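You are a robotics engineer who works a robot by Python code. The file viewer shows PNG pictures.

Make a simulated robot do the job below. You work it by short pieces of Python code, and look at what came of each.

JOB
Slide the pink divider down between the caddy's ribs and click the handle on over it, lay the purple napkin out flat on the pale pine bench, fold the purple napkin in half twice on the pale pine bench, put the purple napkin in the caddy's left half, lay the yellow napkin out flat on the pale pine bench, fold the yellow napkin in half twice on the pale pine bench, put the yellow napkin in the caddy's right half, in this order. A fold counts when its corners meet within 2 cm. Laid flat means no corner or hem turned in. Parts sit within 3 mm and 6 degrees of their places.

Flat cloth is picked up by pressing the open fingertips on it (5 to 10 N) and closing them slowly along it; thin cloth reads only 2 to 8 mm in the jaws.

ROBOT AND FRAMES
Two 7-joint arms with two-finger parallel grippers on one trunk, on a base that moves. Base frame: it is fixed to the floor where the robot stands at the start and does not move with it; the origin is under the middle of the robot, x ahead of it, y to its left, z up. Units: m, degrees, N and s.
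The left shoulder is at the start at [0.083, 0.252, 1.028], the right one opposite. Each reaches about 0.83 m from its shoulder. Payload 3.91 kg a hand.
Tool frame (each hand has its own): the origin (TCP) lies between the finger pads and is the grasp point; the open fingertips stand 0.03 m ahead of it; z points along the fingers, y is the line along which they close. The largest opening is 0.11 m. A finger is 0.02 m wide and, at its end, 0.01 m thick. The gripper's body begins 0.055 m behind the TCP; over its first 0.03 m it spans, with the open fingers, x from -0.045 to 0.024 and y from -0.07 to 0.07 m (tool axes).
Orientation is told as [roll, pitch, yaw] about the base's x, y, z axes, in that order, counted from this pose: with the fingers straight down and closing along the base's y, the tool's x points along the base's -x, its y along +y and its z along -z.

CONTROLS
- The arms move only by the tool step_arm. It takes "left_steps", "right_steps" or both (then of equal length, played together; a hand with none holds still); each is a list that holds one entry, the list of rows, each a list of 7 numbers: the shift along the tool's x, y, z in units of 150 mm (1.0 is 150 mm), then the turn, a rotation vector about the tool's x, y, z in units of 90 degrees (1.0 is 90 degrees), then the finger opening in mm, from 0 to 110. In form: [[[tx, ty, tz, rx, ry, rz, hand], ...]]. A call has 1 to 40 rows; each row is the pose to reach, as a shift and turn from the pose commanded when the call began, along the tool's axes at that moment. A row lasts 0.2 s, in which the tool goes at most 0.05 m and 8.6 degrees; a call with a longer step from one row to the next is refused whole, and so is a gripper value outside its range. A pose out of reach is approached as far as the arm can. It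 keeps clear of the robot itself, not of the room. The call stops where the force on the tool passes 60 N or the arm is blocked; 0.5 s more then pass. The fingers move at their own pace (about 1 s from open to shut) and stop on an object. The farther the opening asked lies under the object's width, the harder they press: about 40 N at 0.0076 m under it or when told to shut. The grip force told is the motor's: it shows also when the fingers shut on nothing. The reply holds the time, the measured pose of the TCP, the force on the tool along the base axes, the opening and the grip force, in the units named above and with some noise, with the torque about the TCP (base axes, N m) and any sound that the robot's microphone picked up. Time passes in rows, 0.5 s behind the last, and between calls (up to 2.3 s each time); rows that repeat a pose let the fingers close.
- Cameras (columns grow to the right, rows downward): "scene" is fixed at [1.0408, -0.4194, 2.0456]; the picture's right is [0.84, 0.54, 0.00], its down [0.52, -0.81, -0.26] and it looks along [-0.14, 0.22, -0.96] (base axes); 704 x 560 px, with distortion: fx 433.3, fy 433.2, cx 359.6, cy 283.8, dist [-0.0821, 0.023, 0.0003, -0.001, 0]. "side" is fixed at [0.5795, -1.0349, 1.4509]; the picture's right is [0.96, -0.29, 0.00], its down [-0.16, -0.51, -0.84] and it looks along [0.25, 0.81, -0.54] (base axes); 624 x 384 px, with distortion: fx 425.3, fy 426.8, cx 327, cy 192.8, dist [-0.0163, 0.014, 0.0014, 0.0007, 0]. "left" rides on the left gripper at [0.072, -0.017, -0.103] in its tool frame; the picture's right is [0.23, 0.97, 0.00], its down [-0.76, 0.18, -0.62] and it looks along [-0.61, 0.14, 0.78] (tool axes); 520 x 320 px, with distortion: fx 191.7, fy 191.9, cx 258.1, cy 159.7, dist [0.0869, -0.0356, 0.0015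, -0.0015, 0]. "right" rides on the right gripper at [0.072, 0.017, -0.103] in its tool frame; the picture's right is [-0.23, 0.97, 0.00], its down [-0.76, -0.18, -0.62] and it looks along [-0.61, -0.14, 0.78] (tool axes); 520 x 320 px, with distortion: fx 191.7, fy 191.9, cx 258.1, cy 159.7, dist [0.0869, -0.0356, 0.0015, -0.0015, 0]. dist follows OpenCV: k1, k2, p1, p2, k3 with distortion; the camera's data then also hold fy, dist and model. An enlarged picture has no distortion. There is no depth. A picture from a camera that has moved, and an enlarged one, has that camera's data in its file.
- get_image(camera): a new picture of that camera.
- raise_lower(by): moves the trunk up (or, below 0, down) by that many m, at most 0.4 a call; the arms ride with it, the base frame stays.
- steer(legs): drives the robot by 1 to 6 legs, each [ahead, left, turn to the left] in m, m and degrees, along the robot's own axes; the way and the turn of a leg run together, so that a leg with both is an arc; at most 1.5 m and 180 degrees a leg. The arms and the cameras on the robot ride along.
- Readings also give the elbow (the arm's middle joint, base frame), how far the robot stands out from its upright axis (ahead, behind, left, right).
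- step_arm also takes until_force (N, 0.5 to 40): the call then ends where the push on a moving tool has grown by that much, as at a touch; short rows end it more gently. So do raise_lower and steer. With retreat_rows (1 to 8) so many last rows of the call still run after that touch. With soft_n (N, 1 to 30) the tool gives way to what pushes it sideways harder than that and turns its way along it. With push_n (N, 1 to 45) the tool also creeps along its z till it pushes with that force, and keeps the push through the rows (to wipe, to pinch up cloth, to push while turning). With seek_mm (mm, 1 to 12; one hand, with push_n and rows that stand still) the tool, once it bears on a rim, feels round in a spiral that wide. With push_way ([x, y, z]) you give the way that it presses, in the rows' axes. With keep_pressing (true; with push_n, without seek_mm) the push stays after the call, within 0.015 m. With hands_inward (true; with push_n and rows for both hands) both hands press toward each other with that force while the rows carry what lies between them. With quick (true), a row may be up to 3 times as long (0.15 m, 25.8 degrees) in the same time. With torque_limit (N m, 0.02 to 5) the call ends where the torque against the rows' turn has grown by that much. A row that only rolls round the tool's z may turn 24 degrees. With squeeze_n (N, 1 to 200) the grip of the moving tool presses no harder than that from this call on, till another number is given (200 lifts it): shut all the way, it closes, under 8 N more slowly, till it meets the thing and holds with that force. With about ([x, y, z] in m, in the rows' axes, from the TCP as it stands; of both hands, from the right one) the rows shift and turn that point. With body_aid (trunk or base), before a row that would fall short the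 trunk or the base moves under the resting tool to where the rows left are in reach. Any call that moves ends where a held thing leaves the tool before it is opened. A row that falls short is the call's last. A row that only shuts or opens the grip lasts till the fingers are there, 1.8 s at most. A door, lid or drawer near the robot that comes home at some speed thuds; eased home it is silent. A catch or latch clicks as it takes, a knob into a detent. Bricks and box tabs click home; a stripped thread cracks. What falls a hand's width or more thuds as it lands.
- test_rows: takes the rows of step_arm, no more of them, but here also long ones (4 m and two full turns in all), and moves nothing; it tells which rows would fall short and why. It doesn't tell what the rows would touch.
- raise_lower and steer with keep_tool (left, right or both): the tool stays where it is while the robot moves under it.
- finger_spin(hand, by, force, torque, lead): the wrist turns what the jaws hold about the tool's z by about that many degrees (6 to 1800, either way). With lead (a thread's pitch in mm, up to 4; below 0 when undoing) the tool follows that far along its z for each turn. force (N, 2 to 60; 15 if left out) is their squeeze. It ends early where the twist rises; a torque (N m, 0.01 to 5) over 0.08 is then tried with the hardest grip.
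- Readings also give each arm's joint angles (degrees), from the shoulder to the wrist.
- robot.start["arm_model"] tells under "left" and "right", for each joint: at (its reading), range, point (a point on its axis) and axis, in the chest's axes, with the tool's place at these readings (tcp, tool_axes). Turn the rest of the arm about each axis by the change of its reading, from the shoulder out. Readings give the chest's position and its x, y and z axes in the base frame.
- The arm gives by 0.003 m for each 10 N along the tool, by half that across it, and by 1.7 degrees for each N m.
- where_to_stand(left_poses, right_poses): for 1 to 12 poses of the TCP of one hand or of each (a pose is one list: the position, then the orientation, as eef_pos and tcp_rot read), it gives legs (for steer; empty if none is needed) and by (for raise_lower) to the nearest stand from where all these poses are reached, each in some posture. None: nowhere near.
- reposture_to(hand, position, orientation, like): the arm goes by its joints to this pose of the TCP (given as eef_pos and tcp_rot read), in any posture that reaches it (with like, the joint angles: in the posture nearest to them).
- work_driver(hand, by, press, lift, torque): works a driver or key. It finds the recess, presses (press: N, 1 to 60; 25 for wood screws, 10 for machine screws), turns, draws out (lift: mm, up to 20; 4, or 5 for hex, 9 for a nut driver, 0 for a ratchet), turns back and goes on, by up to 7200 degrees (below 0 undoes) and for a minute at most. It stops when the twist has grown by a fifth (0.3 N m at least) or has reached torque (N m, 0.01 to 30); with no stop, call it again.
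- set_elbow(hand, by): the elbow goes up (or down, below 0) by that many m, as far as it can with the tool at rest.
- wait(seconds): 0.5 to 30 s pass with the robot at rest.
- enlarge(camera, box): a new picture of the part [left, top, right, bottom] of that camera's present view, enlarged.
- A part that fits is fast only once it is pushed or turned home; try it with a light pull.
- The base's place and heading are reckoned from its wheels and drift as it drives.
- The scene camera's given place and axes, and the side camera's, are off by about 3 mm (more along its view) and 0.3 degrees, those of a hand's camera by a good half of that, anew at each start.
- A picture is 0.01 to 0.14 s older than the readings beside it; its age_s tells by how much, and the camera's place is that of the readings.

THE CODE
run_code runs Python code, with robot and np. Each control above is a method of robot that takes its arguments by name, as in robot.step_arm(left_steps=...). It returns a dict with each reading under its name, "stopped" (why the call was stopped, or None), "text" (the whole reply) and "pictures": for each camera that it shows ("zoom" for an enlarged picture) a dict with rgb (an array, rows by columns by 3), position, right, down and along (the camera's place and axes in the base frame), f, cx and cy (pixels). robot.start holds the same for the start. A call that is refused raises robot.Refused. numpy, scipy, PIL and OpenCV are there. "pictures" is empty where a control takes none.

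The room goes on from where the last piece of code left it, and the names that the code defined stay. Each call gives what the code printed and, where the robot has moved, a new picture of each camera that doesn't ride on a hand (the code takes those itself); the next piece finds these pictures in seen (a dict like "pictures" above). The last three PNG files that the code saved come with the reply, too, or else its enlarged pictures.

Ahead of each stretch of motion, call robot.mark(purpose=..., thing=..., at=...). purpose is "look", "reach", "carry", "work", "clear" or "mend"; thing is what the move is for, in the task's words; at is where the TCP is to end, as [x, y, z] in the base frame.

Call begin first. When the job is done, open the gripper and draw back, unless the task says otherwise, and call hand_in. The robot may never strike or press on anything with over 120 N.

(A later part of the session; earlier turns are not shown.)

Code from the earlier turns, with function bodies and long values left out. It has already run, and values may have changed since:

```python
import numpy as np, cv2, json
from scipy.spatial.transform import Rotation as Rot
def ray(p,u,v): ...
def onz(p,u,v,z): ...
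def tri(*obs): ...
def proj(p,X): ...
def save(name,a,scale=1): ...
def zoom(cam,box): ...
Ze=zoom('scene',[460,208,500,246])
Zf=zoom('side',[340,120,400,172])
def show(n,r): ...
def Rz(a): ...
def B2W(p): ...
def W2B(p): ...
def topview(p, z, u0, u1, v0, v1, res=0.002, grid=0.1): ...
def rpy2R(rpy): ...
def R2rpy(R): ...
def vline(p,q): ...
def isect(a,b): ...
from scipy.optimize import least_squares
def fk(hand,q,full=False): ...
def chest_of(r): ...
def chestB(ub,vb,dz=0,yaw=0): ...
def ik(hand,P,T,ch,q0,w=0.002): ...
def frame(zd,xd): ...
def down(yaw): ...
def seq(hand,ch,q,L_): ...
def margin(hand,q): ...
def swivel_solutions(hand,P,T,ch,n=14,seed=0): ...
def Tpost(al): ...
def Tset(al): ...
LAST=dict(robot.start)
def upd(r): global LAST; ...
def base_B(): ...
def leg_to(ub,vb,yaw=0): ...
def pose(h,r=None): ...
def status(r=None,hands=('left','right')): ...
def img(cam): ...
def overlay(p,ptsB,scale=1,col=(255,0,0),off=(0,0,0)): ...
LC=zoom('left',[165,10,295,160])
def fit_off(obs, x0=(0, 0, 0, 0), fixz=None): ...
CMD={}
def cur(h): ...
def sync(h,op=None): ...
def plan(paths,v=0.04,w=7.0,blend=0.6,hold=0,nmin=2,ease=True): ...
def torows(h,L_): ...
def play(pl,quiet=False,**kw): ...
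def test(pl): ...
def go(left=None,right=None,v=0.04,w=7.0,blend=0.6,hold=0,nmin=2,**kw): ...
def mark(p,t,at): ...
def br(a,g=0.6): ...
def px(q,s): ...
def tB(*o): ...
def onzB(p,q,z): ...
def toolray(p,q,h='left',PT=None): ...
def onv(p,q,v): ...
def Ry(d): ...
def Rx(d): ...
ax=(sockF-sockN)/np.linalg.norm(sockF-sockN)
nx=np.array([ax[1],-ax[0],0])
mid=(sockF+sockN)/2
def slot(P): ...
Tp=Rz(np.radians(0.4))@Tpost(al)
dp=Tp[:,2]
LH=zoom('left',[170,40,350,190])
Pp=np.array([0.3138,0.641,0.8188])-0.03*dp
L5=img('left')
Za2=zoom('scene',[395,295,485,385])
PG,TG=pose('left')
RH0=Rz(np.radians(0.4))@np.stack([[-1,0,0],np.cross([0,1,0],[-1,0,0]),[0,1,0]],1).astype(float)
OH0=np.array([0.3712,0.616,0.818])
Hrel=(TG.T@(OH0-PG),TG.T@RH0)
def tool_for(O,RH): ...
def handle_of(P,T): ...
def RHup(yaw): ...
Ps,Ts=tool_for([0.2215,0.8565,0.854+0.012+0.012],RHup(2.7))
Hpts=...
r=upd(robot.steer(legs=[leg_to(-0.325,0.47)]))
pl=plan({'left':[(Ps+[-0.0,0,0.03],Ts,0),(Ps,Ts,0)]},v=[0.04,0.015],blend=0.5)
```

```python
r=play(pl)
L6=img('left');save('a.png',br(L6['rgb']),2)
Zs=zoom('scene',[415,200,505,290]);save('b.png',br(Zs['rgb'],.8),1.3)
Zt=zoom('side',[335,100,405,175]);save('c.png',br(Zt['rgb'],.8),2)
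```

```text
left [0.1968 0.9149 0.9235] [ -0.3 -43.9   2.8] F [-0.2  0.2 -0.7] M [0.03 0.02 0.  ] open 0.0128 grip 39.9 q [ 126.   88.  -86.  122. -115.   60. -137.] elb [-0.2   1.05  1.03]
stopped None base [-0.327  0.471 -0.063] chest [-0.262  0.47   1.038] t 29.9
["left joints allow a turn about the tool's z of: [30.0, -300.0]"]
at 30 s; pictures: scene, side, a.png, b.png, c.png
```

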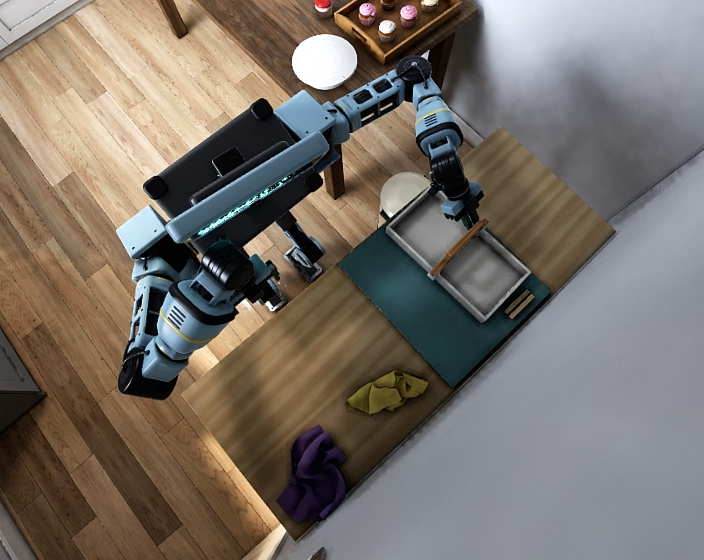

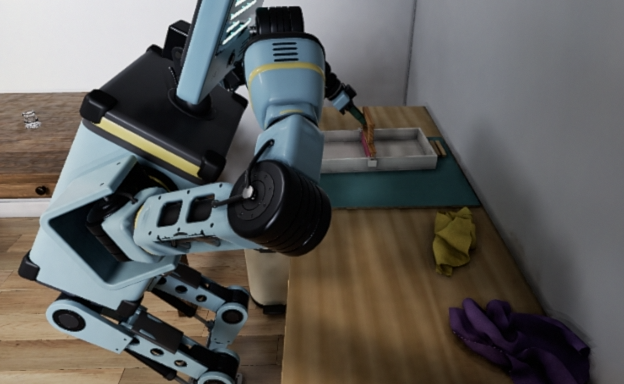

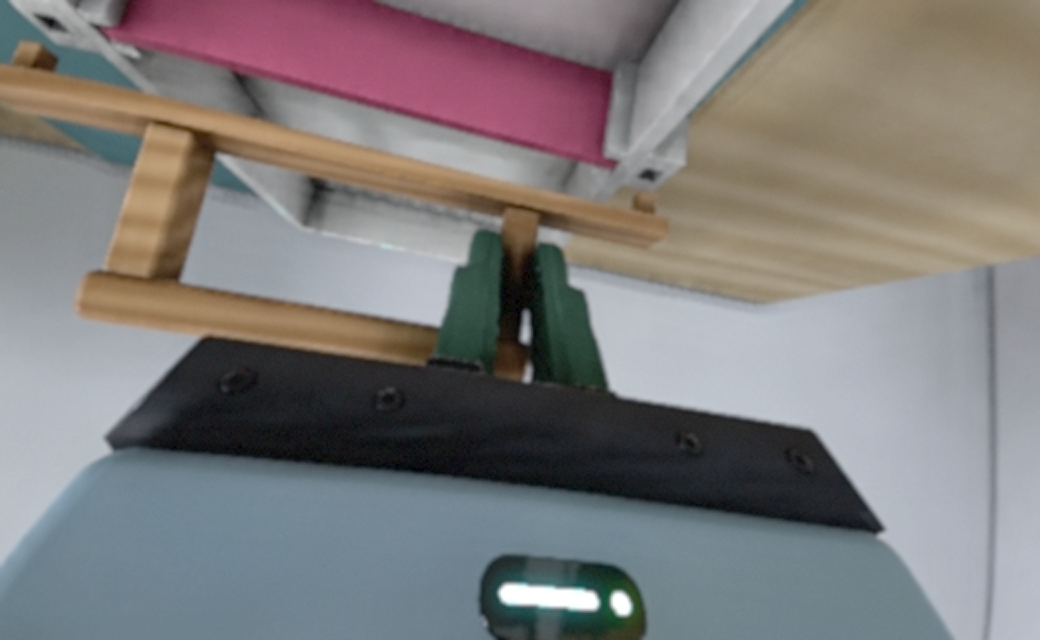

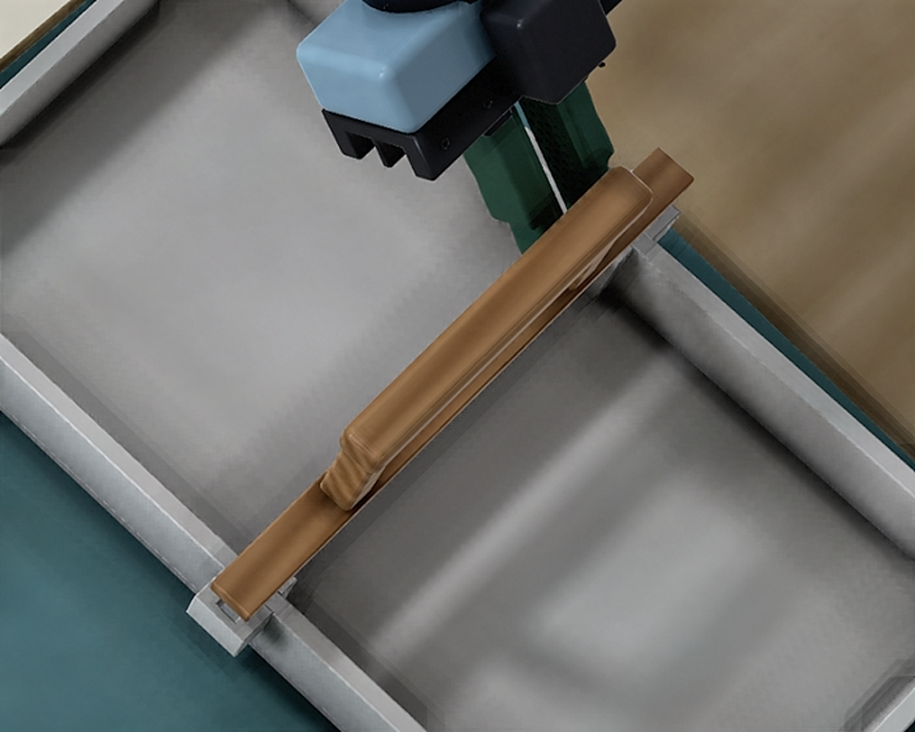

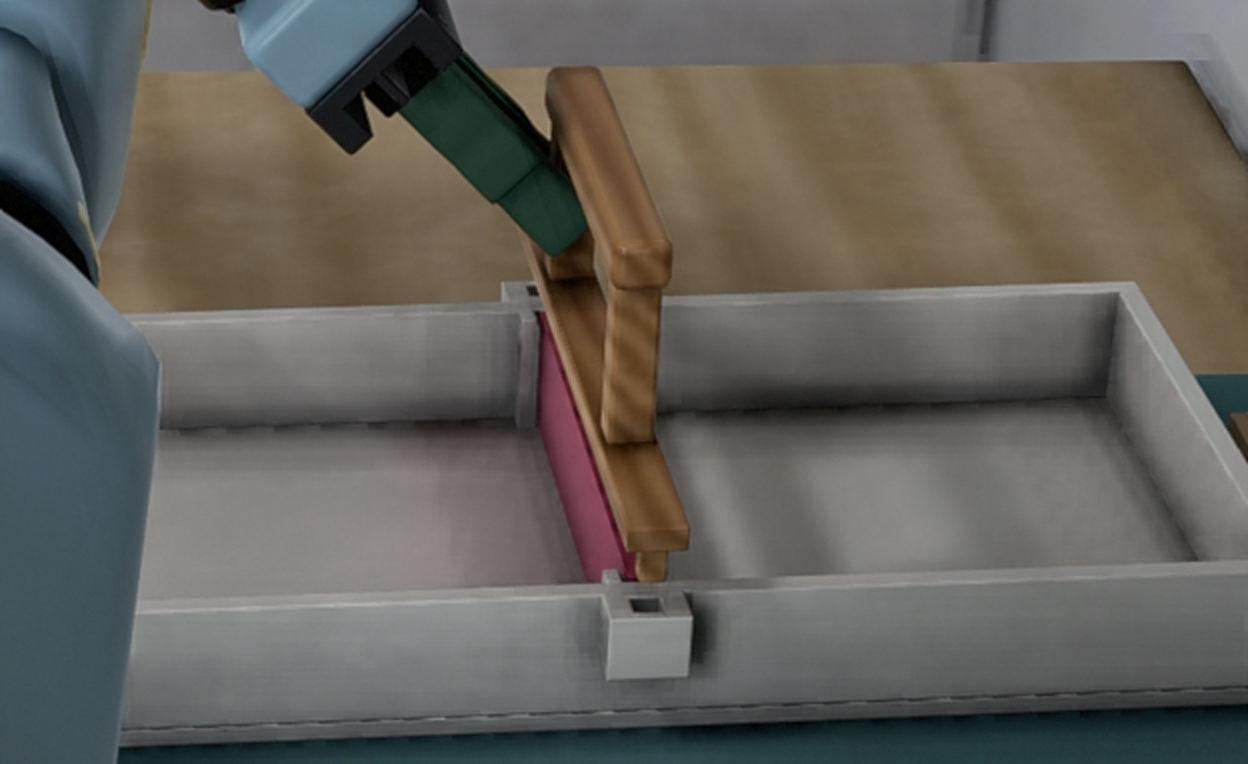

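```python
Zs1=zoom('scene',[424,262,446,284]);Zs2=zoom('scene',[470,212,492,234]);Zt1=zoom('side',[362,148,384,170])
LI=zoom('left',[290,65,350,125]);LJ=zoom('left',[0,0,70,55])
save('a.png',br(np.hstack([Zs1['rgb'],Zs2['rgb']]),.8));save('b.png',br(Zt1['rgb'],.8),2);save('c.png',br(np.vstack([LI['rgb'],LJ['rgb']]),.8),2)
print(Zs1['rgb'].shape,LI['rgb'].shape)
```

```text
(563, 704, 3) (321, 520, 3)
at 30 s; pictures: a.png, b.png, c.png
```

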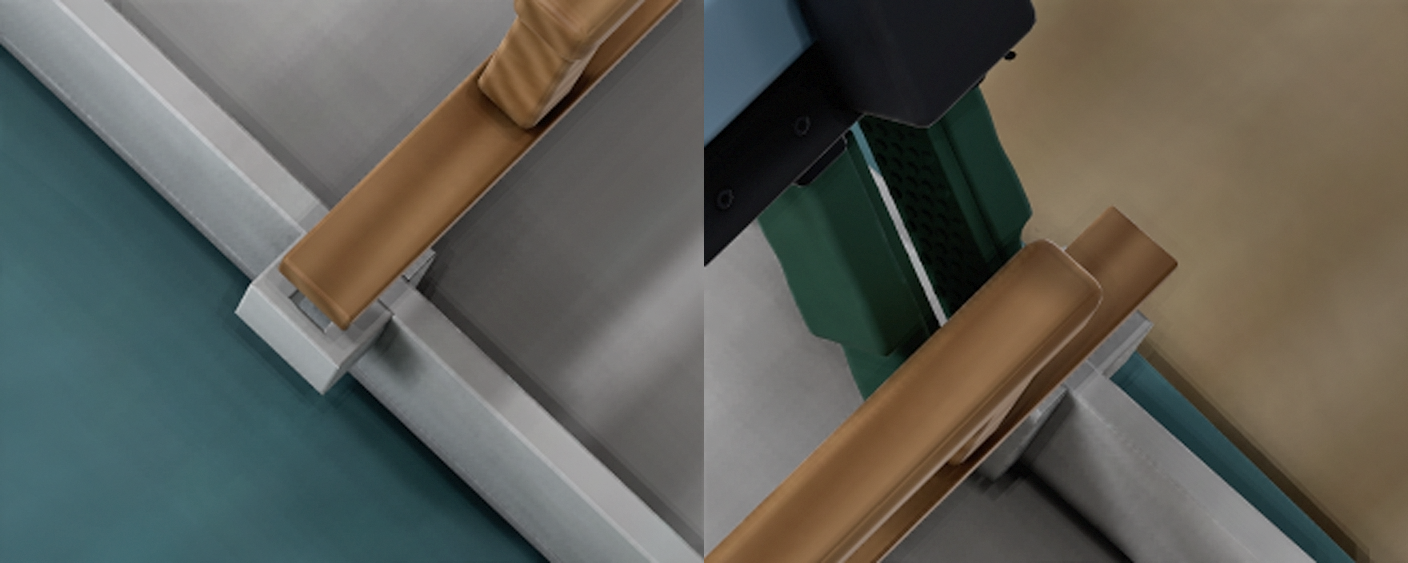

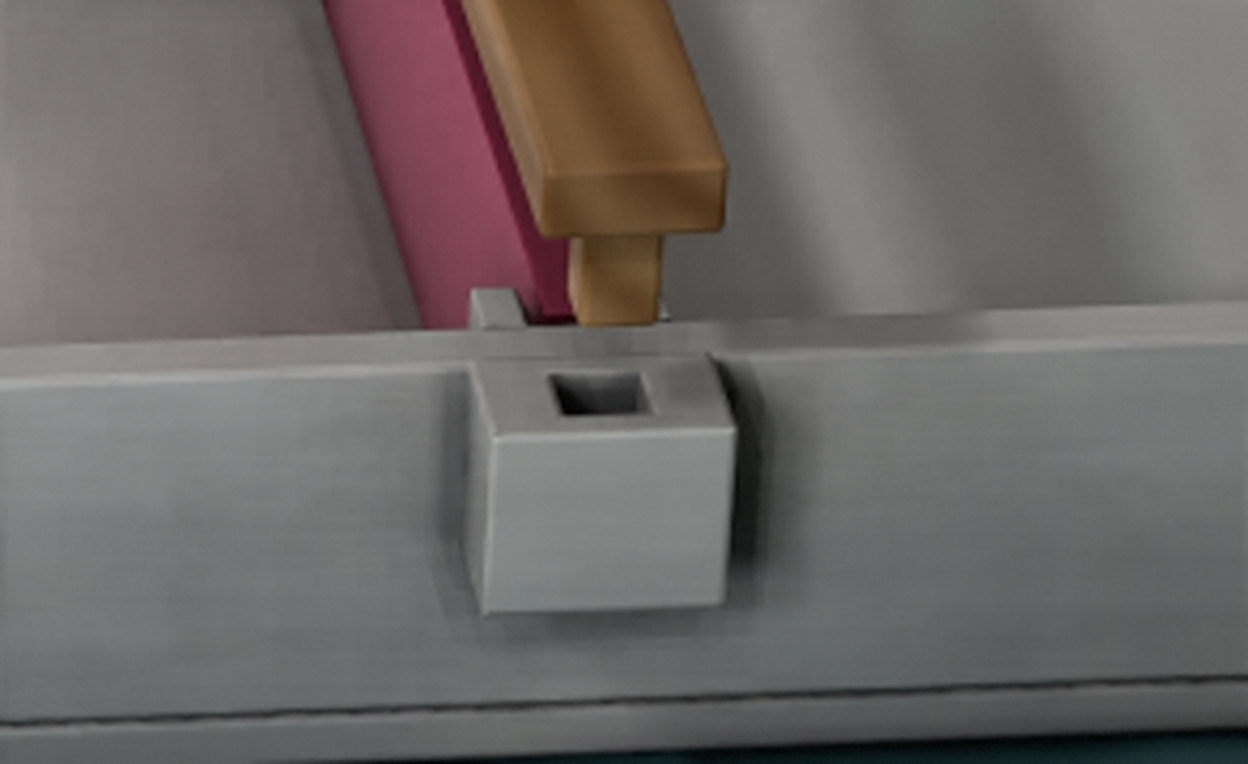

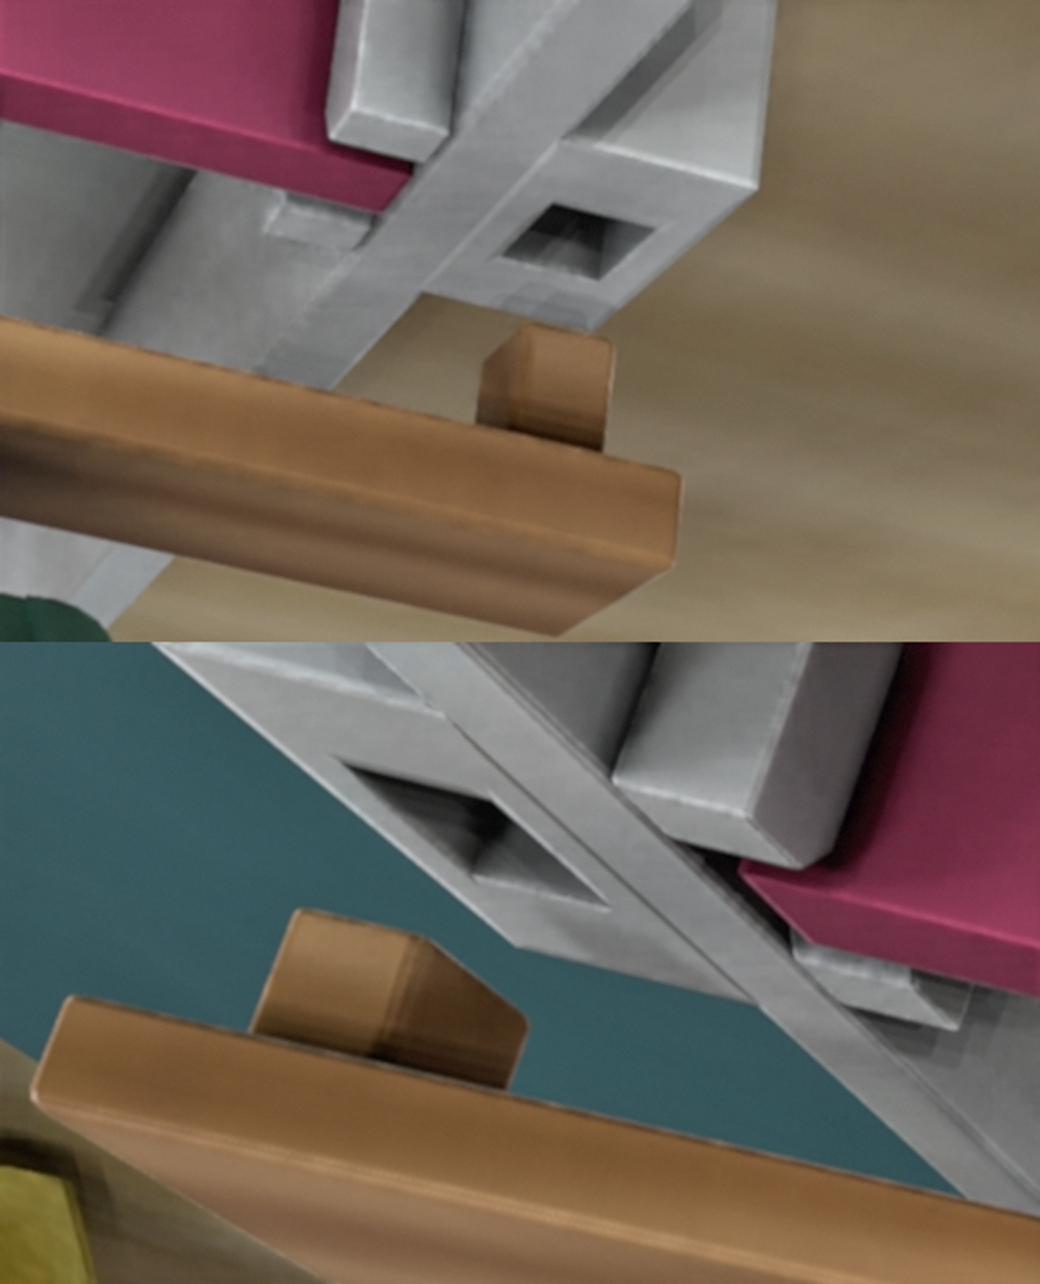

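```python
Rc=np.stack([nx,ax,[0,0,1]],1)
def fit_handle(obs,verbose=True):
    cams=sorted({o[0] for o in obs})
    names=['s','h','w','yo','yi','pw','pl','bl','bw','bt'];d0=np.array([.109,.0045,.012,.117,.1005,.0038,.012,.116,.009,.008])
    def f(x):
        Hp=x[:3];HR=Rot.from_rotvec(x[3:6]).as_matrix();D_=dict(zip(names,x[6:16]));out=[]
        for cam,p,q,kind,ex in obs:
            X=np.array(eval(ex,{},D_),float)
            if kind=='H': X=Hp+HR@X
            c=x[16+6*cams.index(cam):22+6*cams.index(cam)]
            X=mid+Rc@(Rot.from_rotvec(c[3:]).as_matrix()@X+c[:3])
            o,d=ray(p,*q);V=B2W(X)-o;out+=list((V-d*(V@d))/0.00025)
        out+=list((x[6:16]-d0)/0.001)
        for i,cam in enumerate(cams):
            c=x[16+6*i:22+6*i];out+=list(c[:3]/(0.001 if cam=='scene' else 0.01))+list(c[3:]/np.radians(0.3 if cam!='left' else 0.5))
        return np.array(out)
    x0=np.r_[0,0,0.02,0,0,0,d0,np.zeros(6*len(cams))]
    s=least_squares(f,x0,loss='soft_l1');x=s.x
    cov=np.linalg.inv(s.jac.T@s.jac);sd=np.sqrt(np.diag(cov))
    print('handle mm',x[:3]*1000,'+-',sd[:3]*1000,'rot deg',np.degrees(x[3:6]),'+-',np.degrees(sd[3:6]))
    print(dict(zip(names,np.round(x[6:16]*1000,2))))
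    HR=Rot.from_rotvec(x[3:6]).as_matrix()
    for sg in (-1,1): print('peg tip - hole mm',(x[:3]+HR@[0,sg*x[6],-x[12]]-[0,sg*x[6],0])*1000)
    for i,cam in enumerate(cams): print(cam,x[16+6*i:19+6*i]*1000,np.degrees(x[19+6*i:22+6*i]))
    print('res',np.round(np.linalg.norm(s.fun[:3*len(obs)].reshape(-1,3),axis=1)*.25,2))
    return x
ob=[]
def add(cam,p,sc,off,L_):
    for q,k,ex in L_: ob.append((cam,p,px((q[0]-off[0],q[1]-off[1]),sc),k,ex))
add('side',Zt1,2,(0,0),[((549,374),'C','-h,-s+h,0'),((641,371),'C','h,-s+h,0'),((654,412),'C','h,-s-h,0'),((561,416),'C','-h,-s-h,0'),((495,434),'C','-w,-yo,0'),((735,428),'C','w,-yo,0'),((470,361),'C','-w,-yi,0'),((708,353),'C','w,-yi,0'),((547,175),'H','-bw,-bl,bt'),((727,167),'H','bw,-bl,bt'),((543,237),'H','-bw,-bl,0'),((724,231),'H','bw,-bl,0'),((579,326),'H','-pw,-s-pw,-pl'),((659,323),'H','pw,-s-pw,-pl')])
add('left',LI,2,(0,0),[((555,204),'C','-h,s-h,0'),((656,228),'C','-h,s+h,0'),((599,281),'C','h,s+h,0'),((499,256),'C','h,s-h,0'),((757,187),'C','-w,yo,0'),((422,291),'C','w,yi,0'),((560,141),'C','-w,yi,0'),((527,323),'H','-pw,s-pw,-pl'),((616,341),'H','-pw,s+pw,-pl'),((484,364),'H','pw,s-pw,-pl'),((683,475),'H','-bw,bl,0'),((674,565),'H','-bw,bl,bt'),((556,636),'H','bw,bl,bt')])
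add('left',LJ,2,(0,642),[((340,762),'C','-h,-s-h,0'),((493,800),'C','-h,-s+h,0'),((612,910),'C','h,-s+h,0'),((471,877),'C','h,-s-h,0'),((519,946),'C','w,-yo,0'),((760,1003),'C','w,-yi,0'),((443,712),'C','-w,-yi,0'),((297,907),'H','-pw,-s-pw,-pl'),((421,934),'H','-pw,-s+pw,-pl'),((531,1022),'H','pw,-s+pw,-pl'),((68,994),'H','-bw,-bl,0'),((30,1099),'H','-bw,-bl,bt')])
add('scene',Zs1,1,(0,0),[((251,283),'C','-w,-yo,0'),((339,364),'C','w,-yo,0'),((290,298),'C','-h,-s-h,0'),((278,268),'H','-bw,-bl,0'),((346,331),'H','bw,-bl,0')])
add('scene',Zs2,1,(704,0),[((1114,205),'H','-bw,bl,bt'),((1179,264),'H','bw,bl,bt'),((1153,326),'C','w,yo,0')])
add('scene',Ze,1,(0,0),[((374,189),'C','-w,yo,0'),((461,267),'C','w,yo,0'),((391,223),'C','-h,s+h,0'),((423,252),'C','h,s+h,0'),((394,282),'C','h,s-h,0'),((362,252),'C','-h,s-h,0')])
add('side',Zf,1,(0,0),[((224,56.5),'C','-w,yo,0'),((274,55),'C','w,yo,0')])
xh=fit_handle(ob)
```

```text
handle mm [ 0.4652 -1.1768 21.6536] +- [0.1535 0.1314 0.2001] rot deg [-0.1386  0.3075 -0.0181] +- [0.0685 0.5118 0.0721]
{'s': np.float64(109.21), 'h': np.float64(4.41), 'w': np.float64(11.77), 'yo': np.float64(116.86), 'yi': np.float64(101.42), 'pw': np.float64(3.68), 'pl': np.float64(11.93), 'bl': np.float64(116.84), 'bw': np.float64(8.72), 'bt': np.float64(7.02)}
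peg tip - hole mm [ 0.3674 -1.2053  9.992 ]
peg tip - hole mm [ 0.4351 -1.2059  9.4636]
left [ 3.4452 -7.355  -4.273 ] [-0.2196 -0.2516 -0.031 ]
scene [-0.0042  0.0824  0.112 ] [ 0.0556  0.2666 -0.0172]
side [ 1.8449 -7.2921  2.517 ] [ 0.2518 -0.1026  0.2772]
res [0.06 0.22 0.12 0.27 0.16 0.17 0.12 0.17 0.27 0.12 0.07 0.12 0.25 0.27 0.21 0.24 0.12 0.07 0.3  0.17 0.04 0.07 0.18 0.15 0.09 0.05 0.1  0.06 0.02 0.17 0.19
 0.02 0.19 0.12 0.08 0.27 0.1  0.02 0.15 0.07 0.42 0.03 0.17 0.36 0.19 0.08 0.43 0.07 0.12 0.16 0.18 0.23 0.02 0.16 0.23]
at 30 s; pictures: none, as the robot has not moved
```

```python
def meas(h,n=1):
    return pose(h)
Pa,Ta=pose('left');Pc,Tc,_=cur('left')
dlt=-0.0004*nx+0.0012*ax
Pdes=Pa+dlt
r=go(left=[(Pc+dlt+[0,0,-0.0075],Tc,0)],v=0.006)
Pb,Tb=pose('left');print('moved',(Pb-Pa)*1000,'wanted',dlt*1000,'turn',np.degrees(Rot.from_matrix(Tb@Ta.T).as_rotvec()))
Zt1=zoom('side',[362,148,384,170])
LI=zoom('left',[290,65,350,125]);LJ=zoom('left',[0,0,70,55])
save('b.png',br(Zt1['rgb'],.8),2);save('c.png',br(np.vstack([LI['rgb'],LJ['rgb']]),.8),2)
```

```text
left [0.1975 0.9138 0.9168] [ -0.3 -43.9   2.9] F [ 0.2 -0.3 -0.9] M [ 0.06  0.01 -0.02] open 0.0128 grip 40.3 q [ 125.   89.  -86.  122. -116.   60. -137.] elb [-0.21  1.06  1.03]
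stopped None base [-0.327  0.471 -0.063] chest [-0.262  0.47   1.038] t 30.8
["left joints allow a turn about the tool's z of: [30.0, -300.0]"]
moved [ 0.7123 -1.0453 -6.7   ] wanted [-0.4565  1.1797  0.    ] turn [-0.   0.   0.1]
at 31 s; pictures: scene, side, b.png, c.png
```

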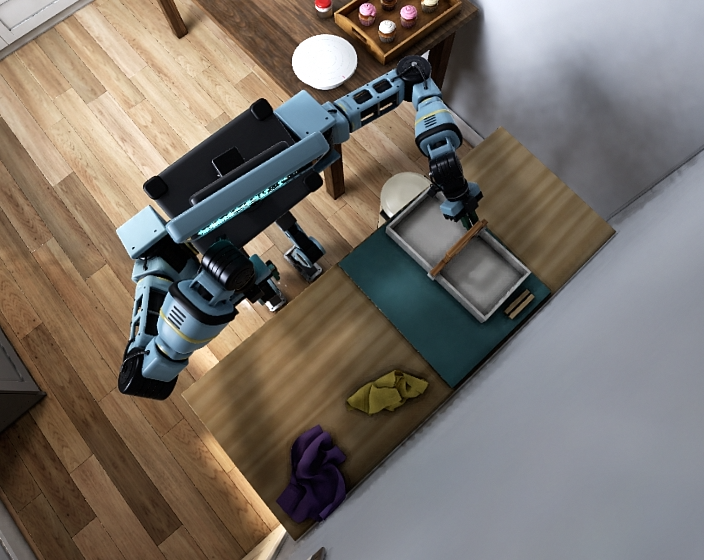

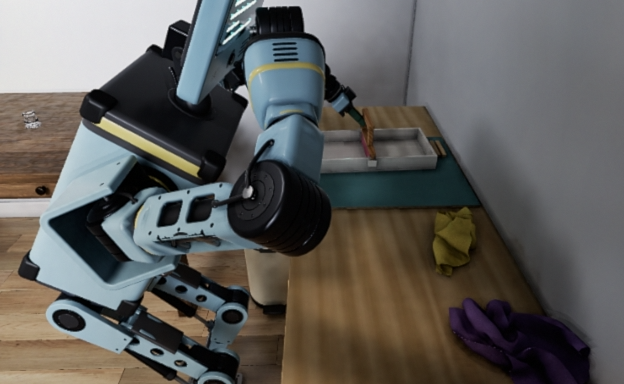

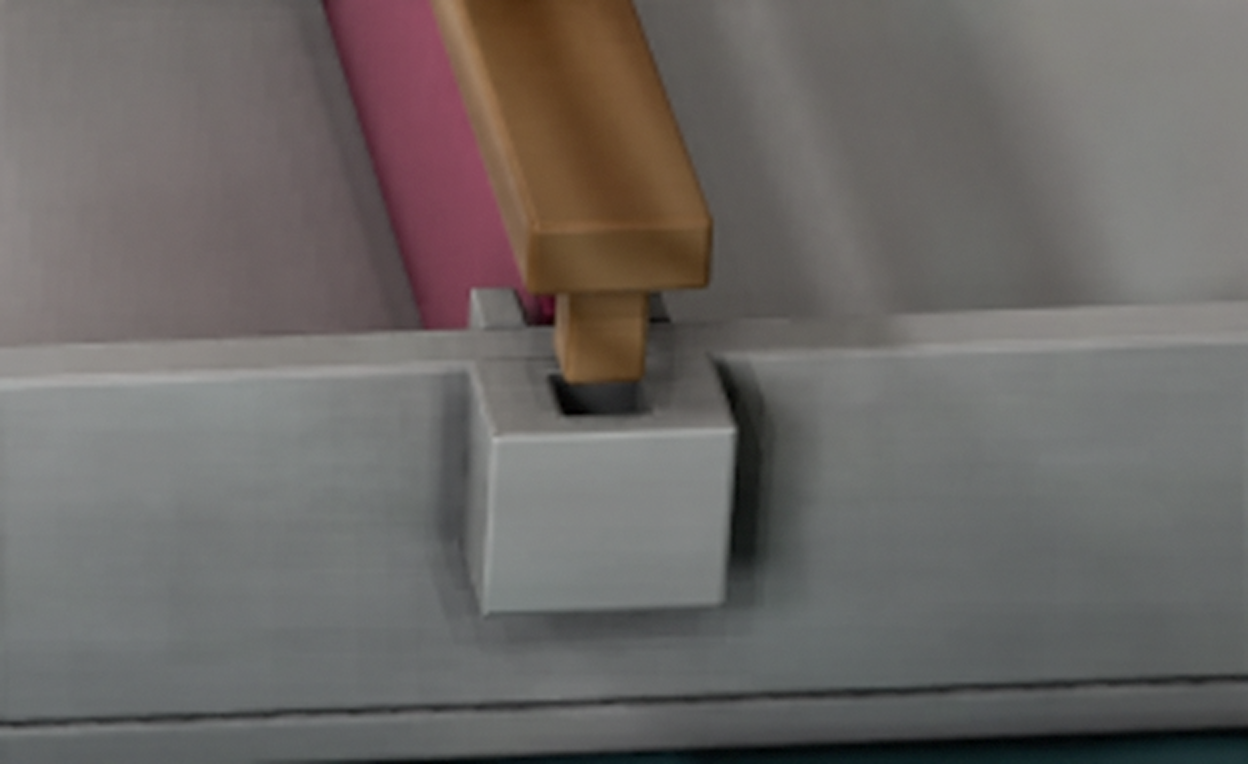

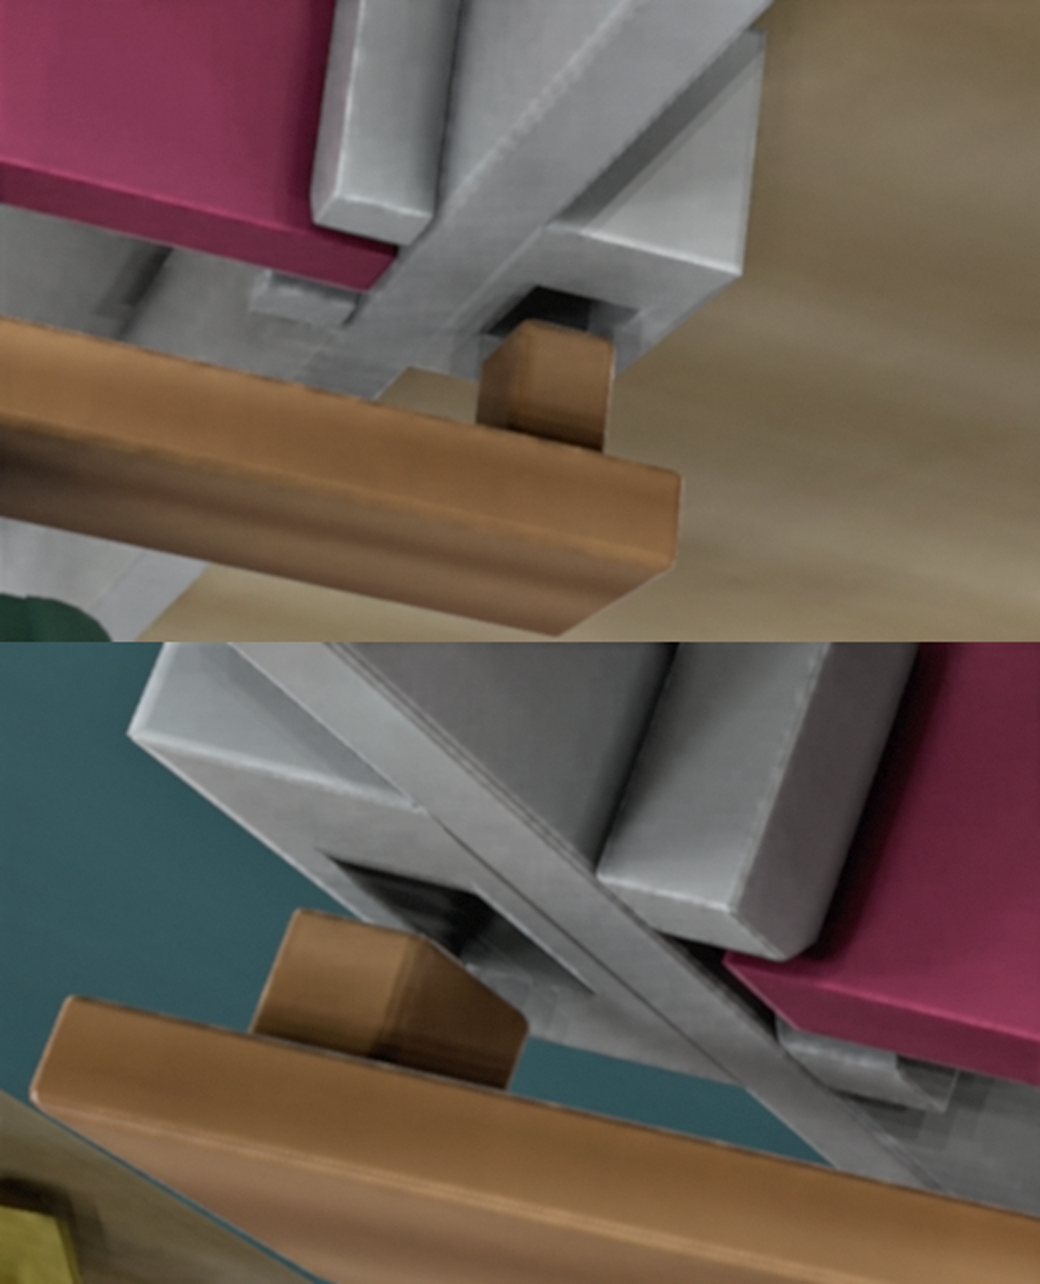

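```python
obC=[o for o in ob if o[0]!='left' and o[3]=='C'];obH=[o for o in ob if o[0]=='left' and o[3]=='H']
ob=list(obC)
for o in obH: ob.append(('left',LI if o[1]['cx']<300 and o[1]['cx']==LI['cx'] else LJ,o[2],o[3],o[4]))
add('side',Zt1,2,(0,0),[((533,229),'H','-bw,-bl,bt'),((712,222),'H','bw,-bl,bt'),((528,292),'H','-bw,-bl,0'),((708,287),'H','bw,-bl,0'),((565,383),'H','-pw,-s-pw,-pl'),((644,380),'H','pw,-s-pw,-pl')])
add('left',LI,2,(0,0),[((538,285),'C','-h,s-h,0'),((639,309),'C','-h,s+h,0'),((482,334),'C','h,s-h,0'),((742,274),'C','-w,yo,0'),((546,225),'C','-w,yi,0'),((409,367),'C','w,yi,0')])
add('left',LJ,2,(0,642),[((324,854),'C','-h,-s-h,0'),((477,893),'C','-h,-s+h,0'),((594,994),'C','h,-s+h,0'),((128,734),'C','-w,-yo,0'),((424,808),'C','-w,-yi,0'),((745,1087),'C','w,-yi,0')])
xh2=fit_handle(ob)
```

```text
handle mm [-0.6601 -1.0989 15.5531] +- [0.3763 0.2211 0.2675] rot deg [-0.2126  0.089  -0.0213] +- [0.112  0.5297 0.1931]
{'s': np.float64(109.08), 'h': np.float64(4.41), 'w': np.float64(11.8), 'yo': np.float64(116.83), 'yi': np.float64(101.37), 'pw': np.float64(3.68), 'pl': np.float64(12.01), 'bl': np.float64(116.52), 'bw': np.float64(8.72), 'bt': np.float64(7.03)}
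peg tip - hole mm [-0.7191 -1.1427  3.949 ]
peg tip - hole mm [-0.6385 -1.1442  3.1394]
left [ 3.426  -7.4192 -5.3105] [-0.1866 -0.245  -0.0326]
scene [-0.0631  0.1091  0.1177] [ 0.0789  0.0184 -0.0494]
side [ 2.3203 -4.6417  1.1688] [0.3419 0.01   0.3099]
res [0.07 0.22 0.15 0.29 0.18 0.08 0.08 0.09 0.1  0.32 0.19 0.4  0.04 0.17 0.22 0.2  0.17 0.09 0.16 0.24 0.12 0.14 0.14 0.05 0.06 0.01 0.13 0.18 0.03 0.05 0.17
 0.13 0.04 0.09 0.03 0.2  0.19 0.09 0.37 0.23 0.22 0.11 0.24 0.09 0.05 0.27 0.16 0.14 0.18]
at 31 s; pictures: none, as the robot has not moved
```

```python
Pc,Tc,_=cur('left')
dlt=0.0007*nx+0.0012*ax
Tc2=Rot.from_rotvec(nx*np.radians(0.2)).as_matrix()@Tc
pl={'left':[(Pc+dlt+[0,0,-0.0003],Tc2,0),(Pc+dlt+[0,0,-0.001],Tc2,0)]+[(Pc+dlt+[0,0,-0.001-0.002*i],Tc2,0) for i in range(1,10)]}
r=play(pl,until_force=8)
Zt1=zoom('side',[362,148,384,170])
LI=zoom('left',[290,65,350,125]);LJ=zoom('left',[0,0,70,55])
save('b.png',br(Zt1['rgb'],.8),1.5);save('c.png',br(np.vstack([LI['rgb'],LJ['rgb']]),.8),2)
```

```text
left [0.1971 0.9167 0.9019] [ -0.1 -44.    2.7] F [-0.3 -0.4 -0.9] M [ 0.05  0.05 -0.03] open 0.0128 grip 40.0 q [ 123.   89.  -87.  122. -118.   57. -136.] elb [-0.21  1.05  1.03]
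stopped stopped in row 11 (left hand): the force on the tool changed by as much as was asked; the commanded pose now lies on the row's line, as far along as the tool got base [-0.327  0.471 -0.063] chest [-0.262  0.47   1.038] t 33.8
["left joints allow a turn about the tool's z of: [30.0, -300.0]", "stopped in row 11 (left hand): the force on the tool changed by as much as was asked; the commanded pose now lies on the row's line, as far along as the tool got"]
at 34 s; pictures: scene, side, b.png, c.png
```

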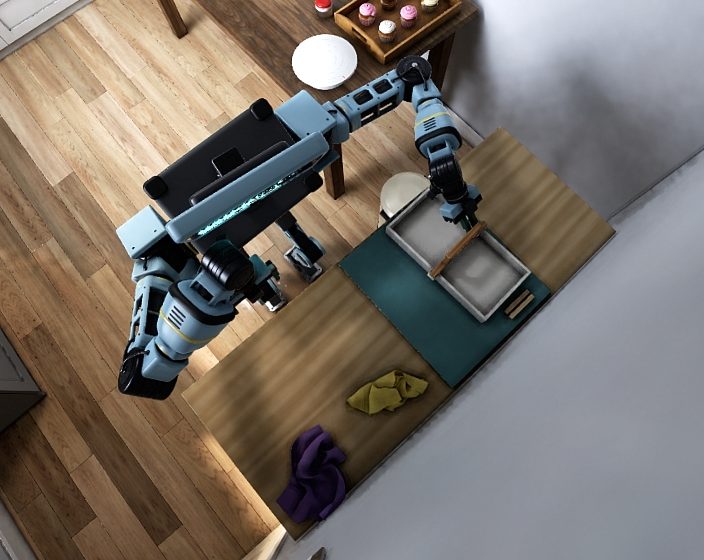

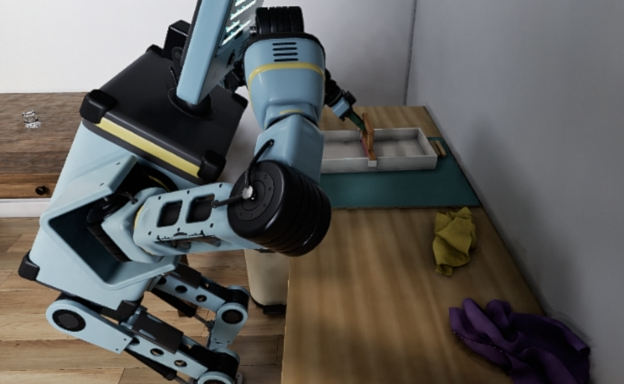

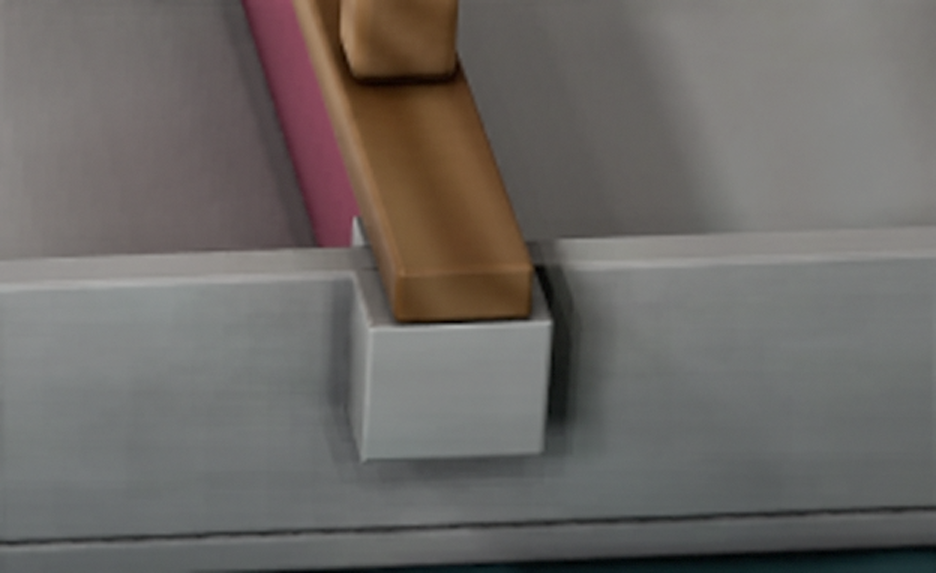

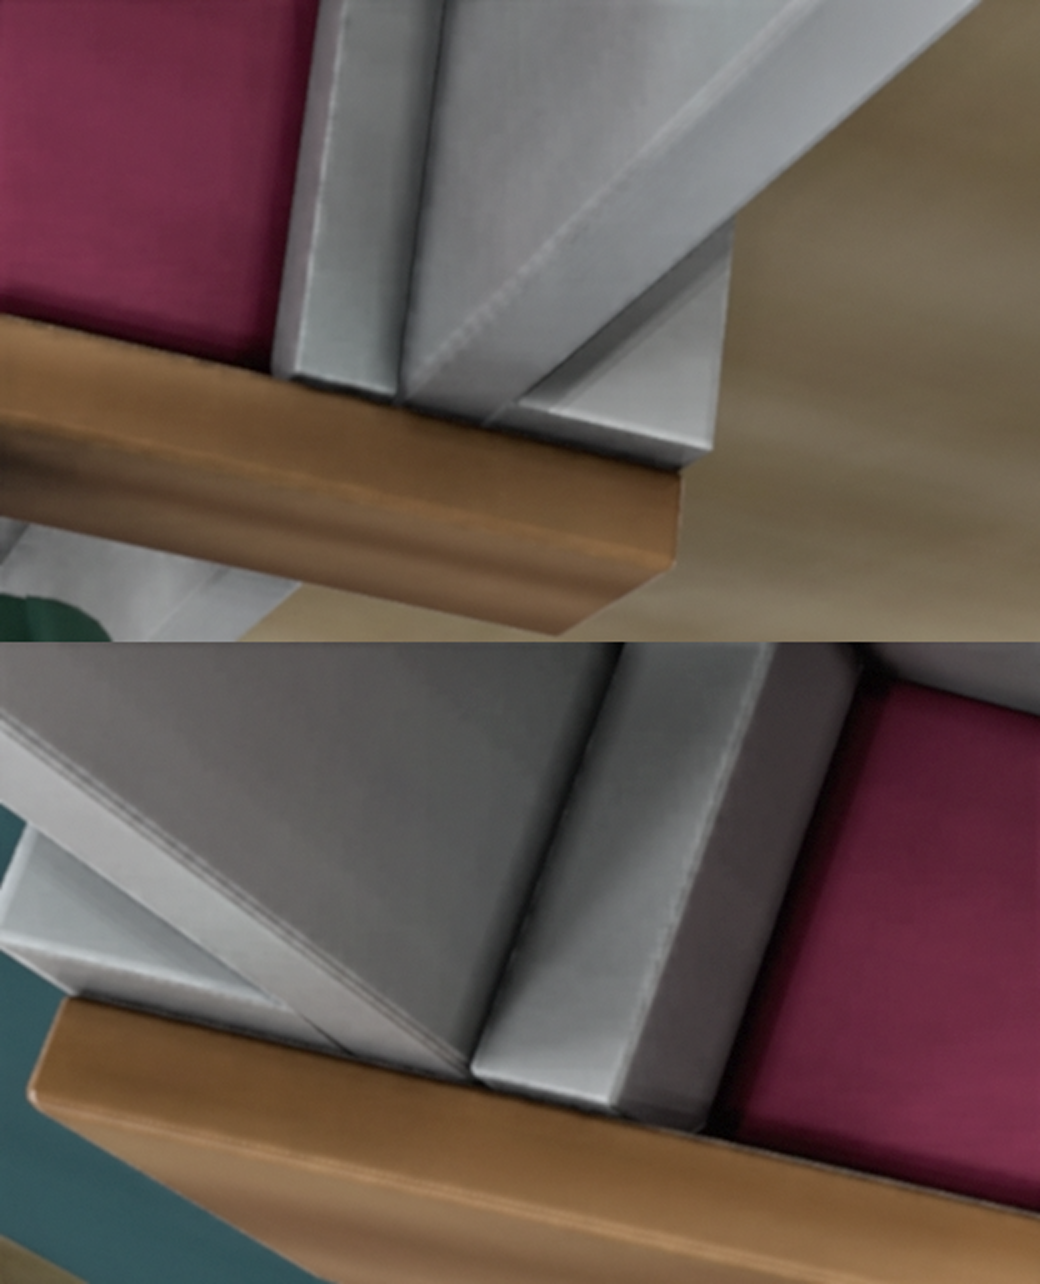

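```python
Pc,Tc,_=cur('left')
mark('work','handle',Pc)
way=[float(x) for x in Tc.T@np.array([0,0,-1.])]
r=play({'left':[(Pc,Tc,0)]*6},push_n=25,push_way=way)
print(r['text'])
```

```text
left [0.197  0.916  0.9002] [ -0.1 -45.8   2.7] F [-2.   1.5 24.8] M [-0.06 -0.29  0.04] open 0.0129 grip 40.1 q [ 122.   89.  -87.  123. -120.   55. -134.] elb [-0.21  1.05  1.03]
stopped None base [-0.327  0.471 -0.063] chest [-0.263  0.469  1.039] t 35.2
["left joints allow a turn about the tool's z of: [30.0, -300.0]"]
clock: 35.2
left_eef_pos: [1.048, 0.1521, 0.9002]
left_tcp_rot: [-0.1, -45.8, -13.1]
left_force: [-1.5, 2.0, 24.8]
left_mean force: [-1.65, 1.95, 17.32]
left_moment: [-0.14, -0.26, 0.04]
left_opening: 0.0129
left_finger_force: 40.1
left_joint angles: [122.2, 89.3, -87.1, 122.6, -120.4, 55.3, -134.2]
left_elbow: [0.6927, 0.3945, 1.0274]
right_eef_pos: [0.7102, -0.3548, 1.1141]
right_tcp_rot: [-0.1, 0.0, -16.1]
right_force: [-0.2, 0.0, -0.1]
right_mean force: [-0.04, 0.05, 0.2]
right_moment: [-0.01, 0.03, 0.03]
right_opening: 0.11
right_finger_force: 0.1
right_joint angles: [147.0, 31.4, -61.3, 114.7, -51.9, 115.1, -82.7]
right_elbow: [0.649, -0.6179, 1.1567]
left joints allow a turn about the tool's z of: [30.0, -300.0]
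trunk travel left (down, up): [-0.288, 0.226]
robot x, y, heading: [0.4228, -0.1334, -15.9]
stands out: [0.553, 0.318, 0.65, 0.478]
chest position: [0.4834, -0.1521, 1.039]
chest axes: [[0.7961, -0.2268, -0.561], [0.2747, 0.9615, 0.001], [0.5392, -0.1549, 0.8278]]
at 35 s; pictures: scene, side
```

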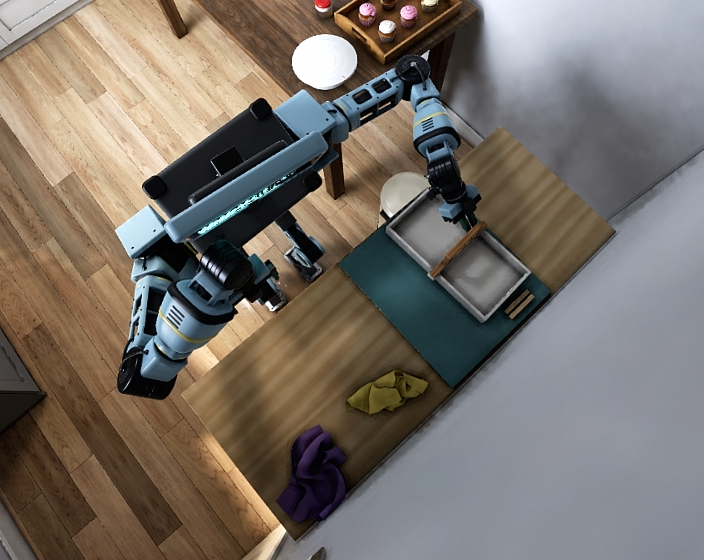

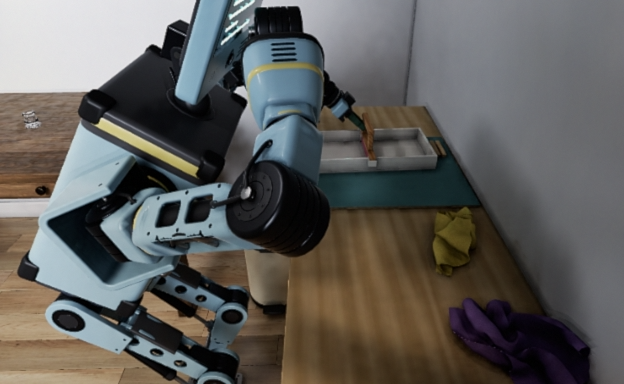

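```python
print([k for k in LAST.keys()])
Zt1=zoom('side',[362,148,384,170])
LI=zoom('left',[290,65,350,125]);LJ=zoom('left',[0,0,70,55])
save('b.png',br(Zt1['rgb'],.8),1.5);save('c.png',br(np.vstack([LI['rgb'],LJ['rgb']]),.8),1.5)
```

```text
['stopped', 'text', 'clock', 'left_eef_pos', 'left_tcp_rot', 'left_force', 'left_moment', 'left_opening', 'left_finger_force', 'left_joint angles', 'left_elbow', 'right_eef_pos', 'right_tcp_rot', 'right_force', 'right_moment', 'right_opening', 'right_finger_force', 'right_joint angles', 'right_elbow', 'trunk travel left (down, up)', 'robot x, y, heading', 'stands out', 'chest position', 'chest axes', 'pictures', 'arm_model', "left joints allow a turn about the tool's z of", 'left_mean force', 'right_mean force', 'stopped in row 11 (left hand)']
at 35 s; pictures: b.png, c.png
```

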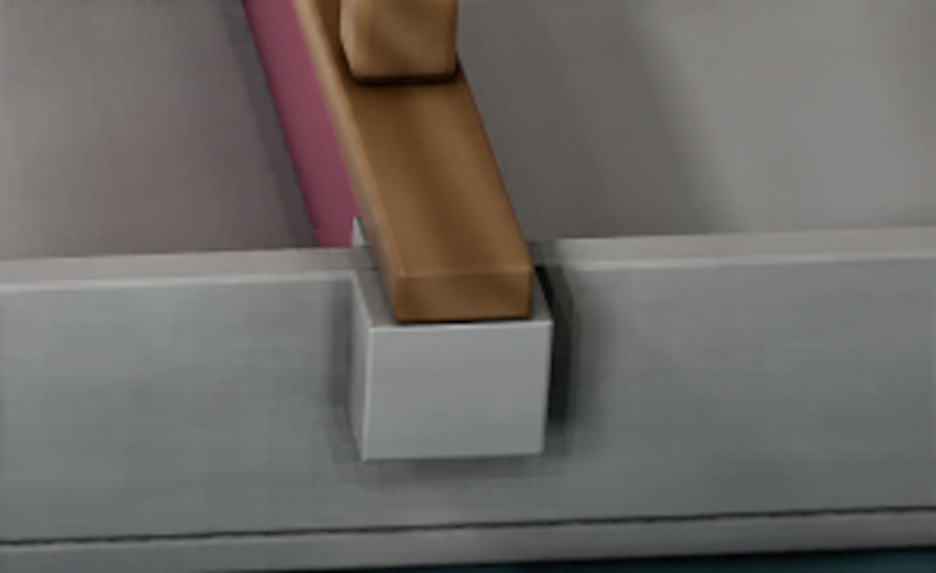

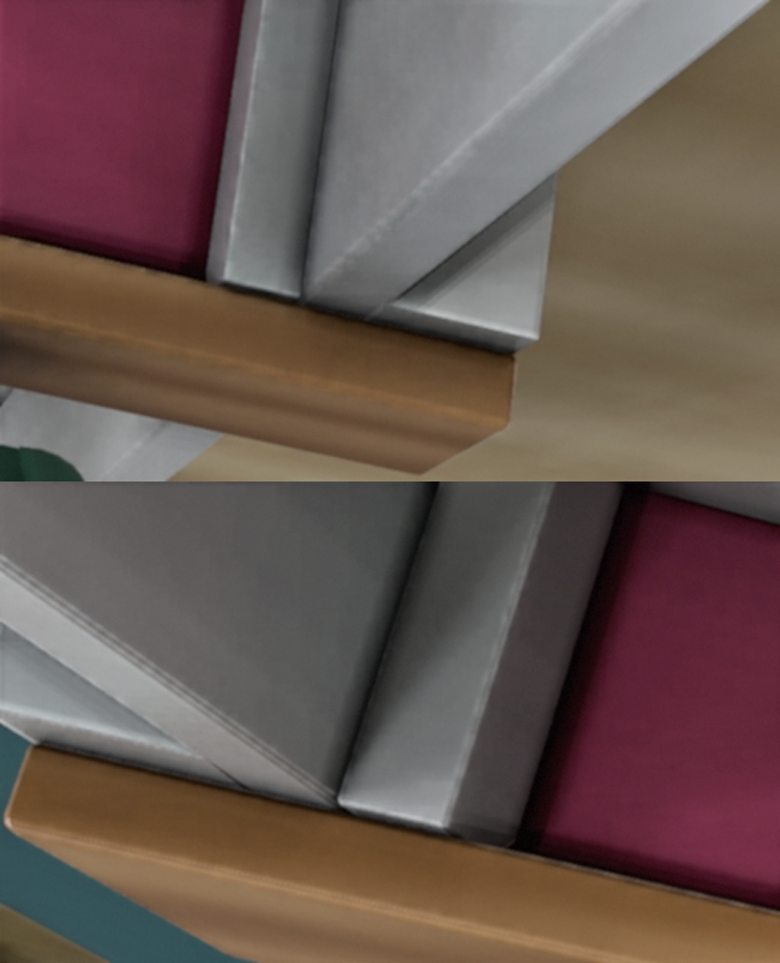

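```python
def rel(h,d,n=1,hold=0,op=None,**kw):
    P,T,o=cur(h);o=o if op is None else op
    rows=[(P+np.array(d)*(i+1)/n,T,o) for i in range(n)];rows+=[rows[-1]]*hold
    return play({h:rows},**kw)
CMD['left']=(CMD['left'][0],Tc,0)
r=rel('left',[0,0,0.005],2)
r=rel('left',[0,0,0.004],5,until_force=5)
print(r['text'][:260])
Zt1=zoom('side',[362,148,384,170])
LI=zoom('left',[290,65,350,125]);LJ=zoom('left',[0,0,70,55])
save('b.png',br(Zt1['rgb'],.8),1.5);save('c.png',br(np.vstack([LI['rgb'],LJ['rgb']]),.8),1.5)
```

```text
left [0.1974 0.916  0.9003] [  0.1 -45.5   2.7] F [-3.5 -0.2 15.9] M [ 0.06 -0.26 -0.01] open 0.0129 grip 39.9 q [ 122.   89.  -87.  122. -120.   56. -134.] elb [-0.21  1.05  1.03]
stopped None base [-0.327  0.471 -0.063] chest [-0.263  0.47   1.039] t 35.8
["left joints allow a turn about the tool's z of: [30.0, -300.0]"]
left [0.1978 0.9156 0.9016] [ -0.  -44.9   2.7] F [-1.   1.4  8.9] M [ 0.   -0.27  0.04] open 0.0129 grip 39.7 q [ 122.   89.  -87.  122. -119.   56. -135.] elb [-0.21  1.06  1.03]
stopped None base [-0.327  0.471 -0.063] chest [-0.262  0.469  1.039] t 37.1
["left joints allow a turn about the tool's z of: [30.0, -300.0]"]
clock: 37.1
left_eef_pos: [1.0487, 0.1515, 0.9016]
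left_tcp_rot: [0.0, -44.9, -13.1]
left_force: [-0.6, 1.6, 8.9]
left_moment: [-0.07, -0.26, 0.04]
left_opening: 0.0129
left_finger_force: 39.7
left_joint angles: [122.3, 89.0, -86.7, 122.3, -119.3, 56.3, -134.8
at 37 s; pictures: scene, side, b.png, c.png
```

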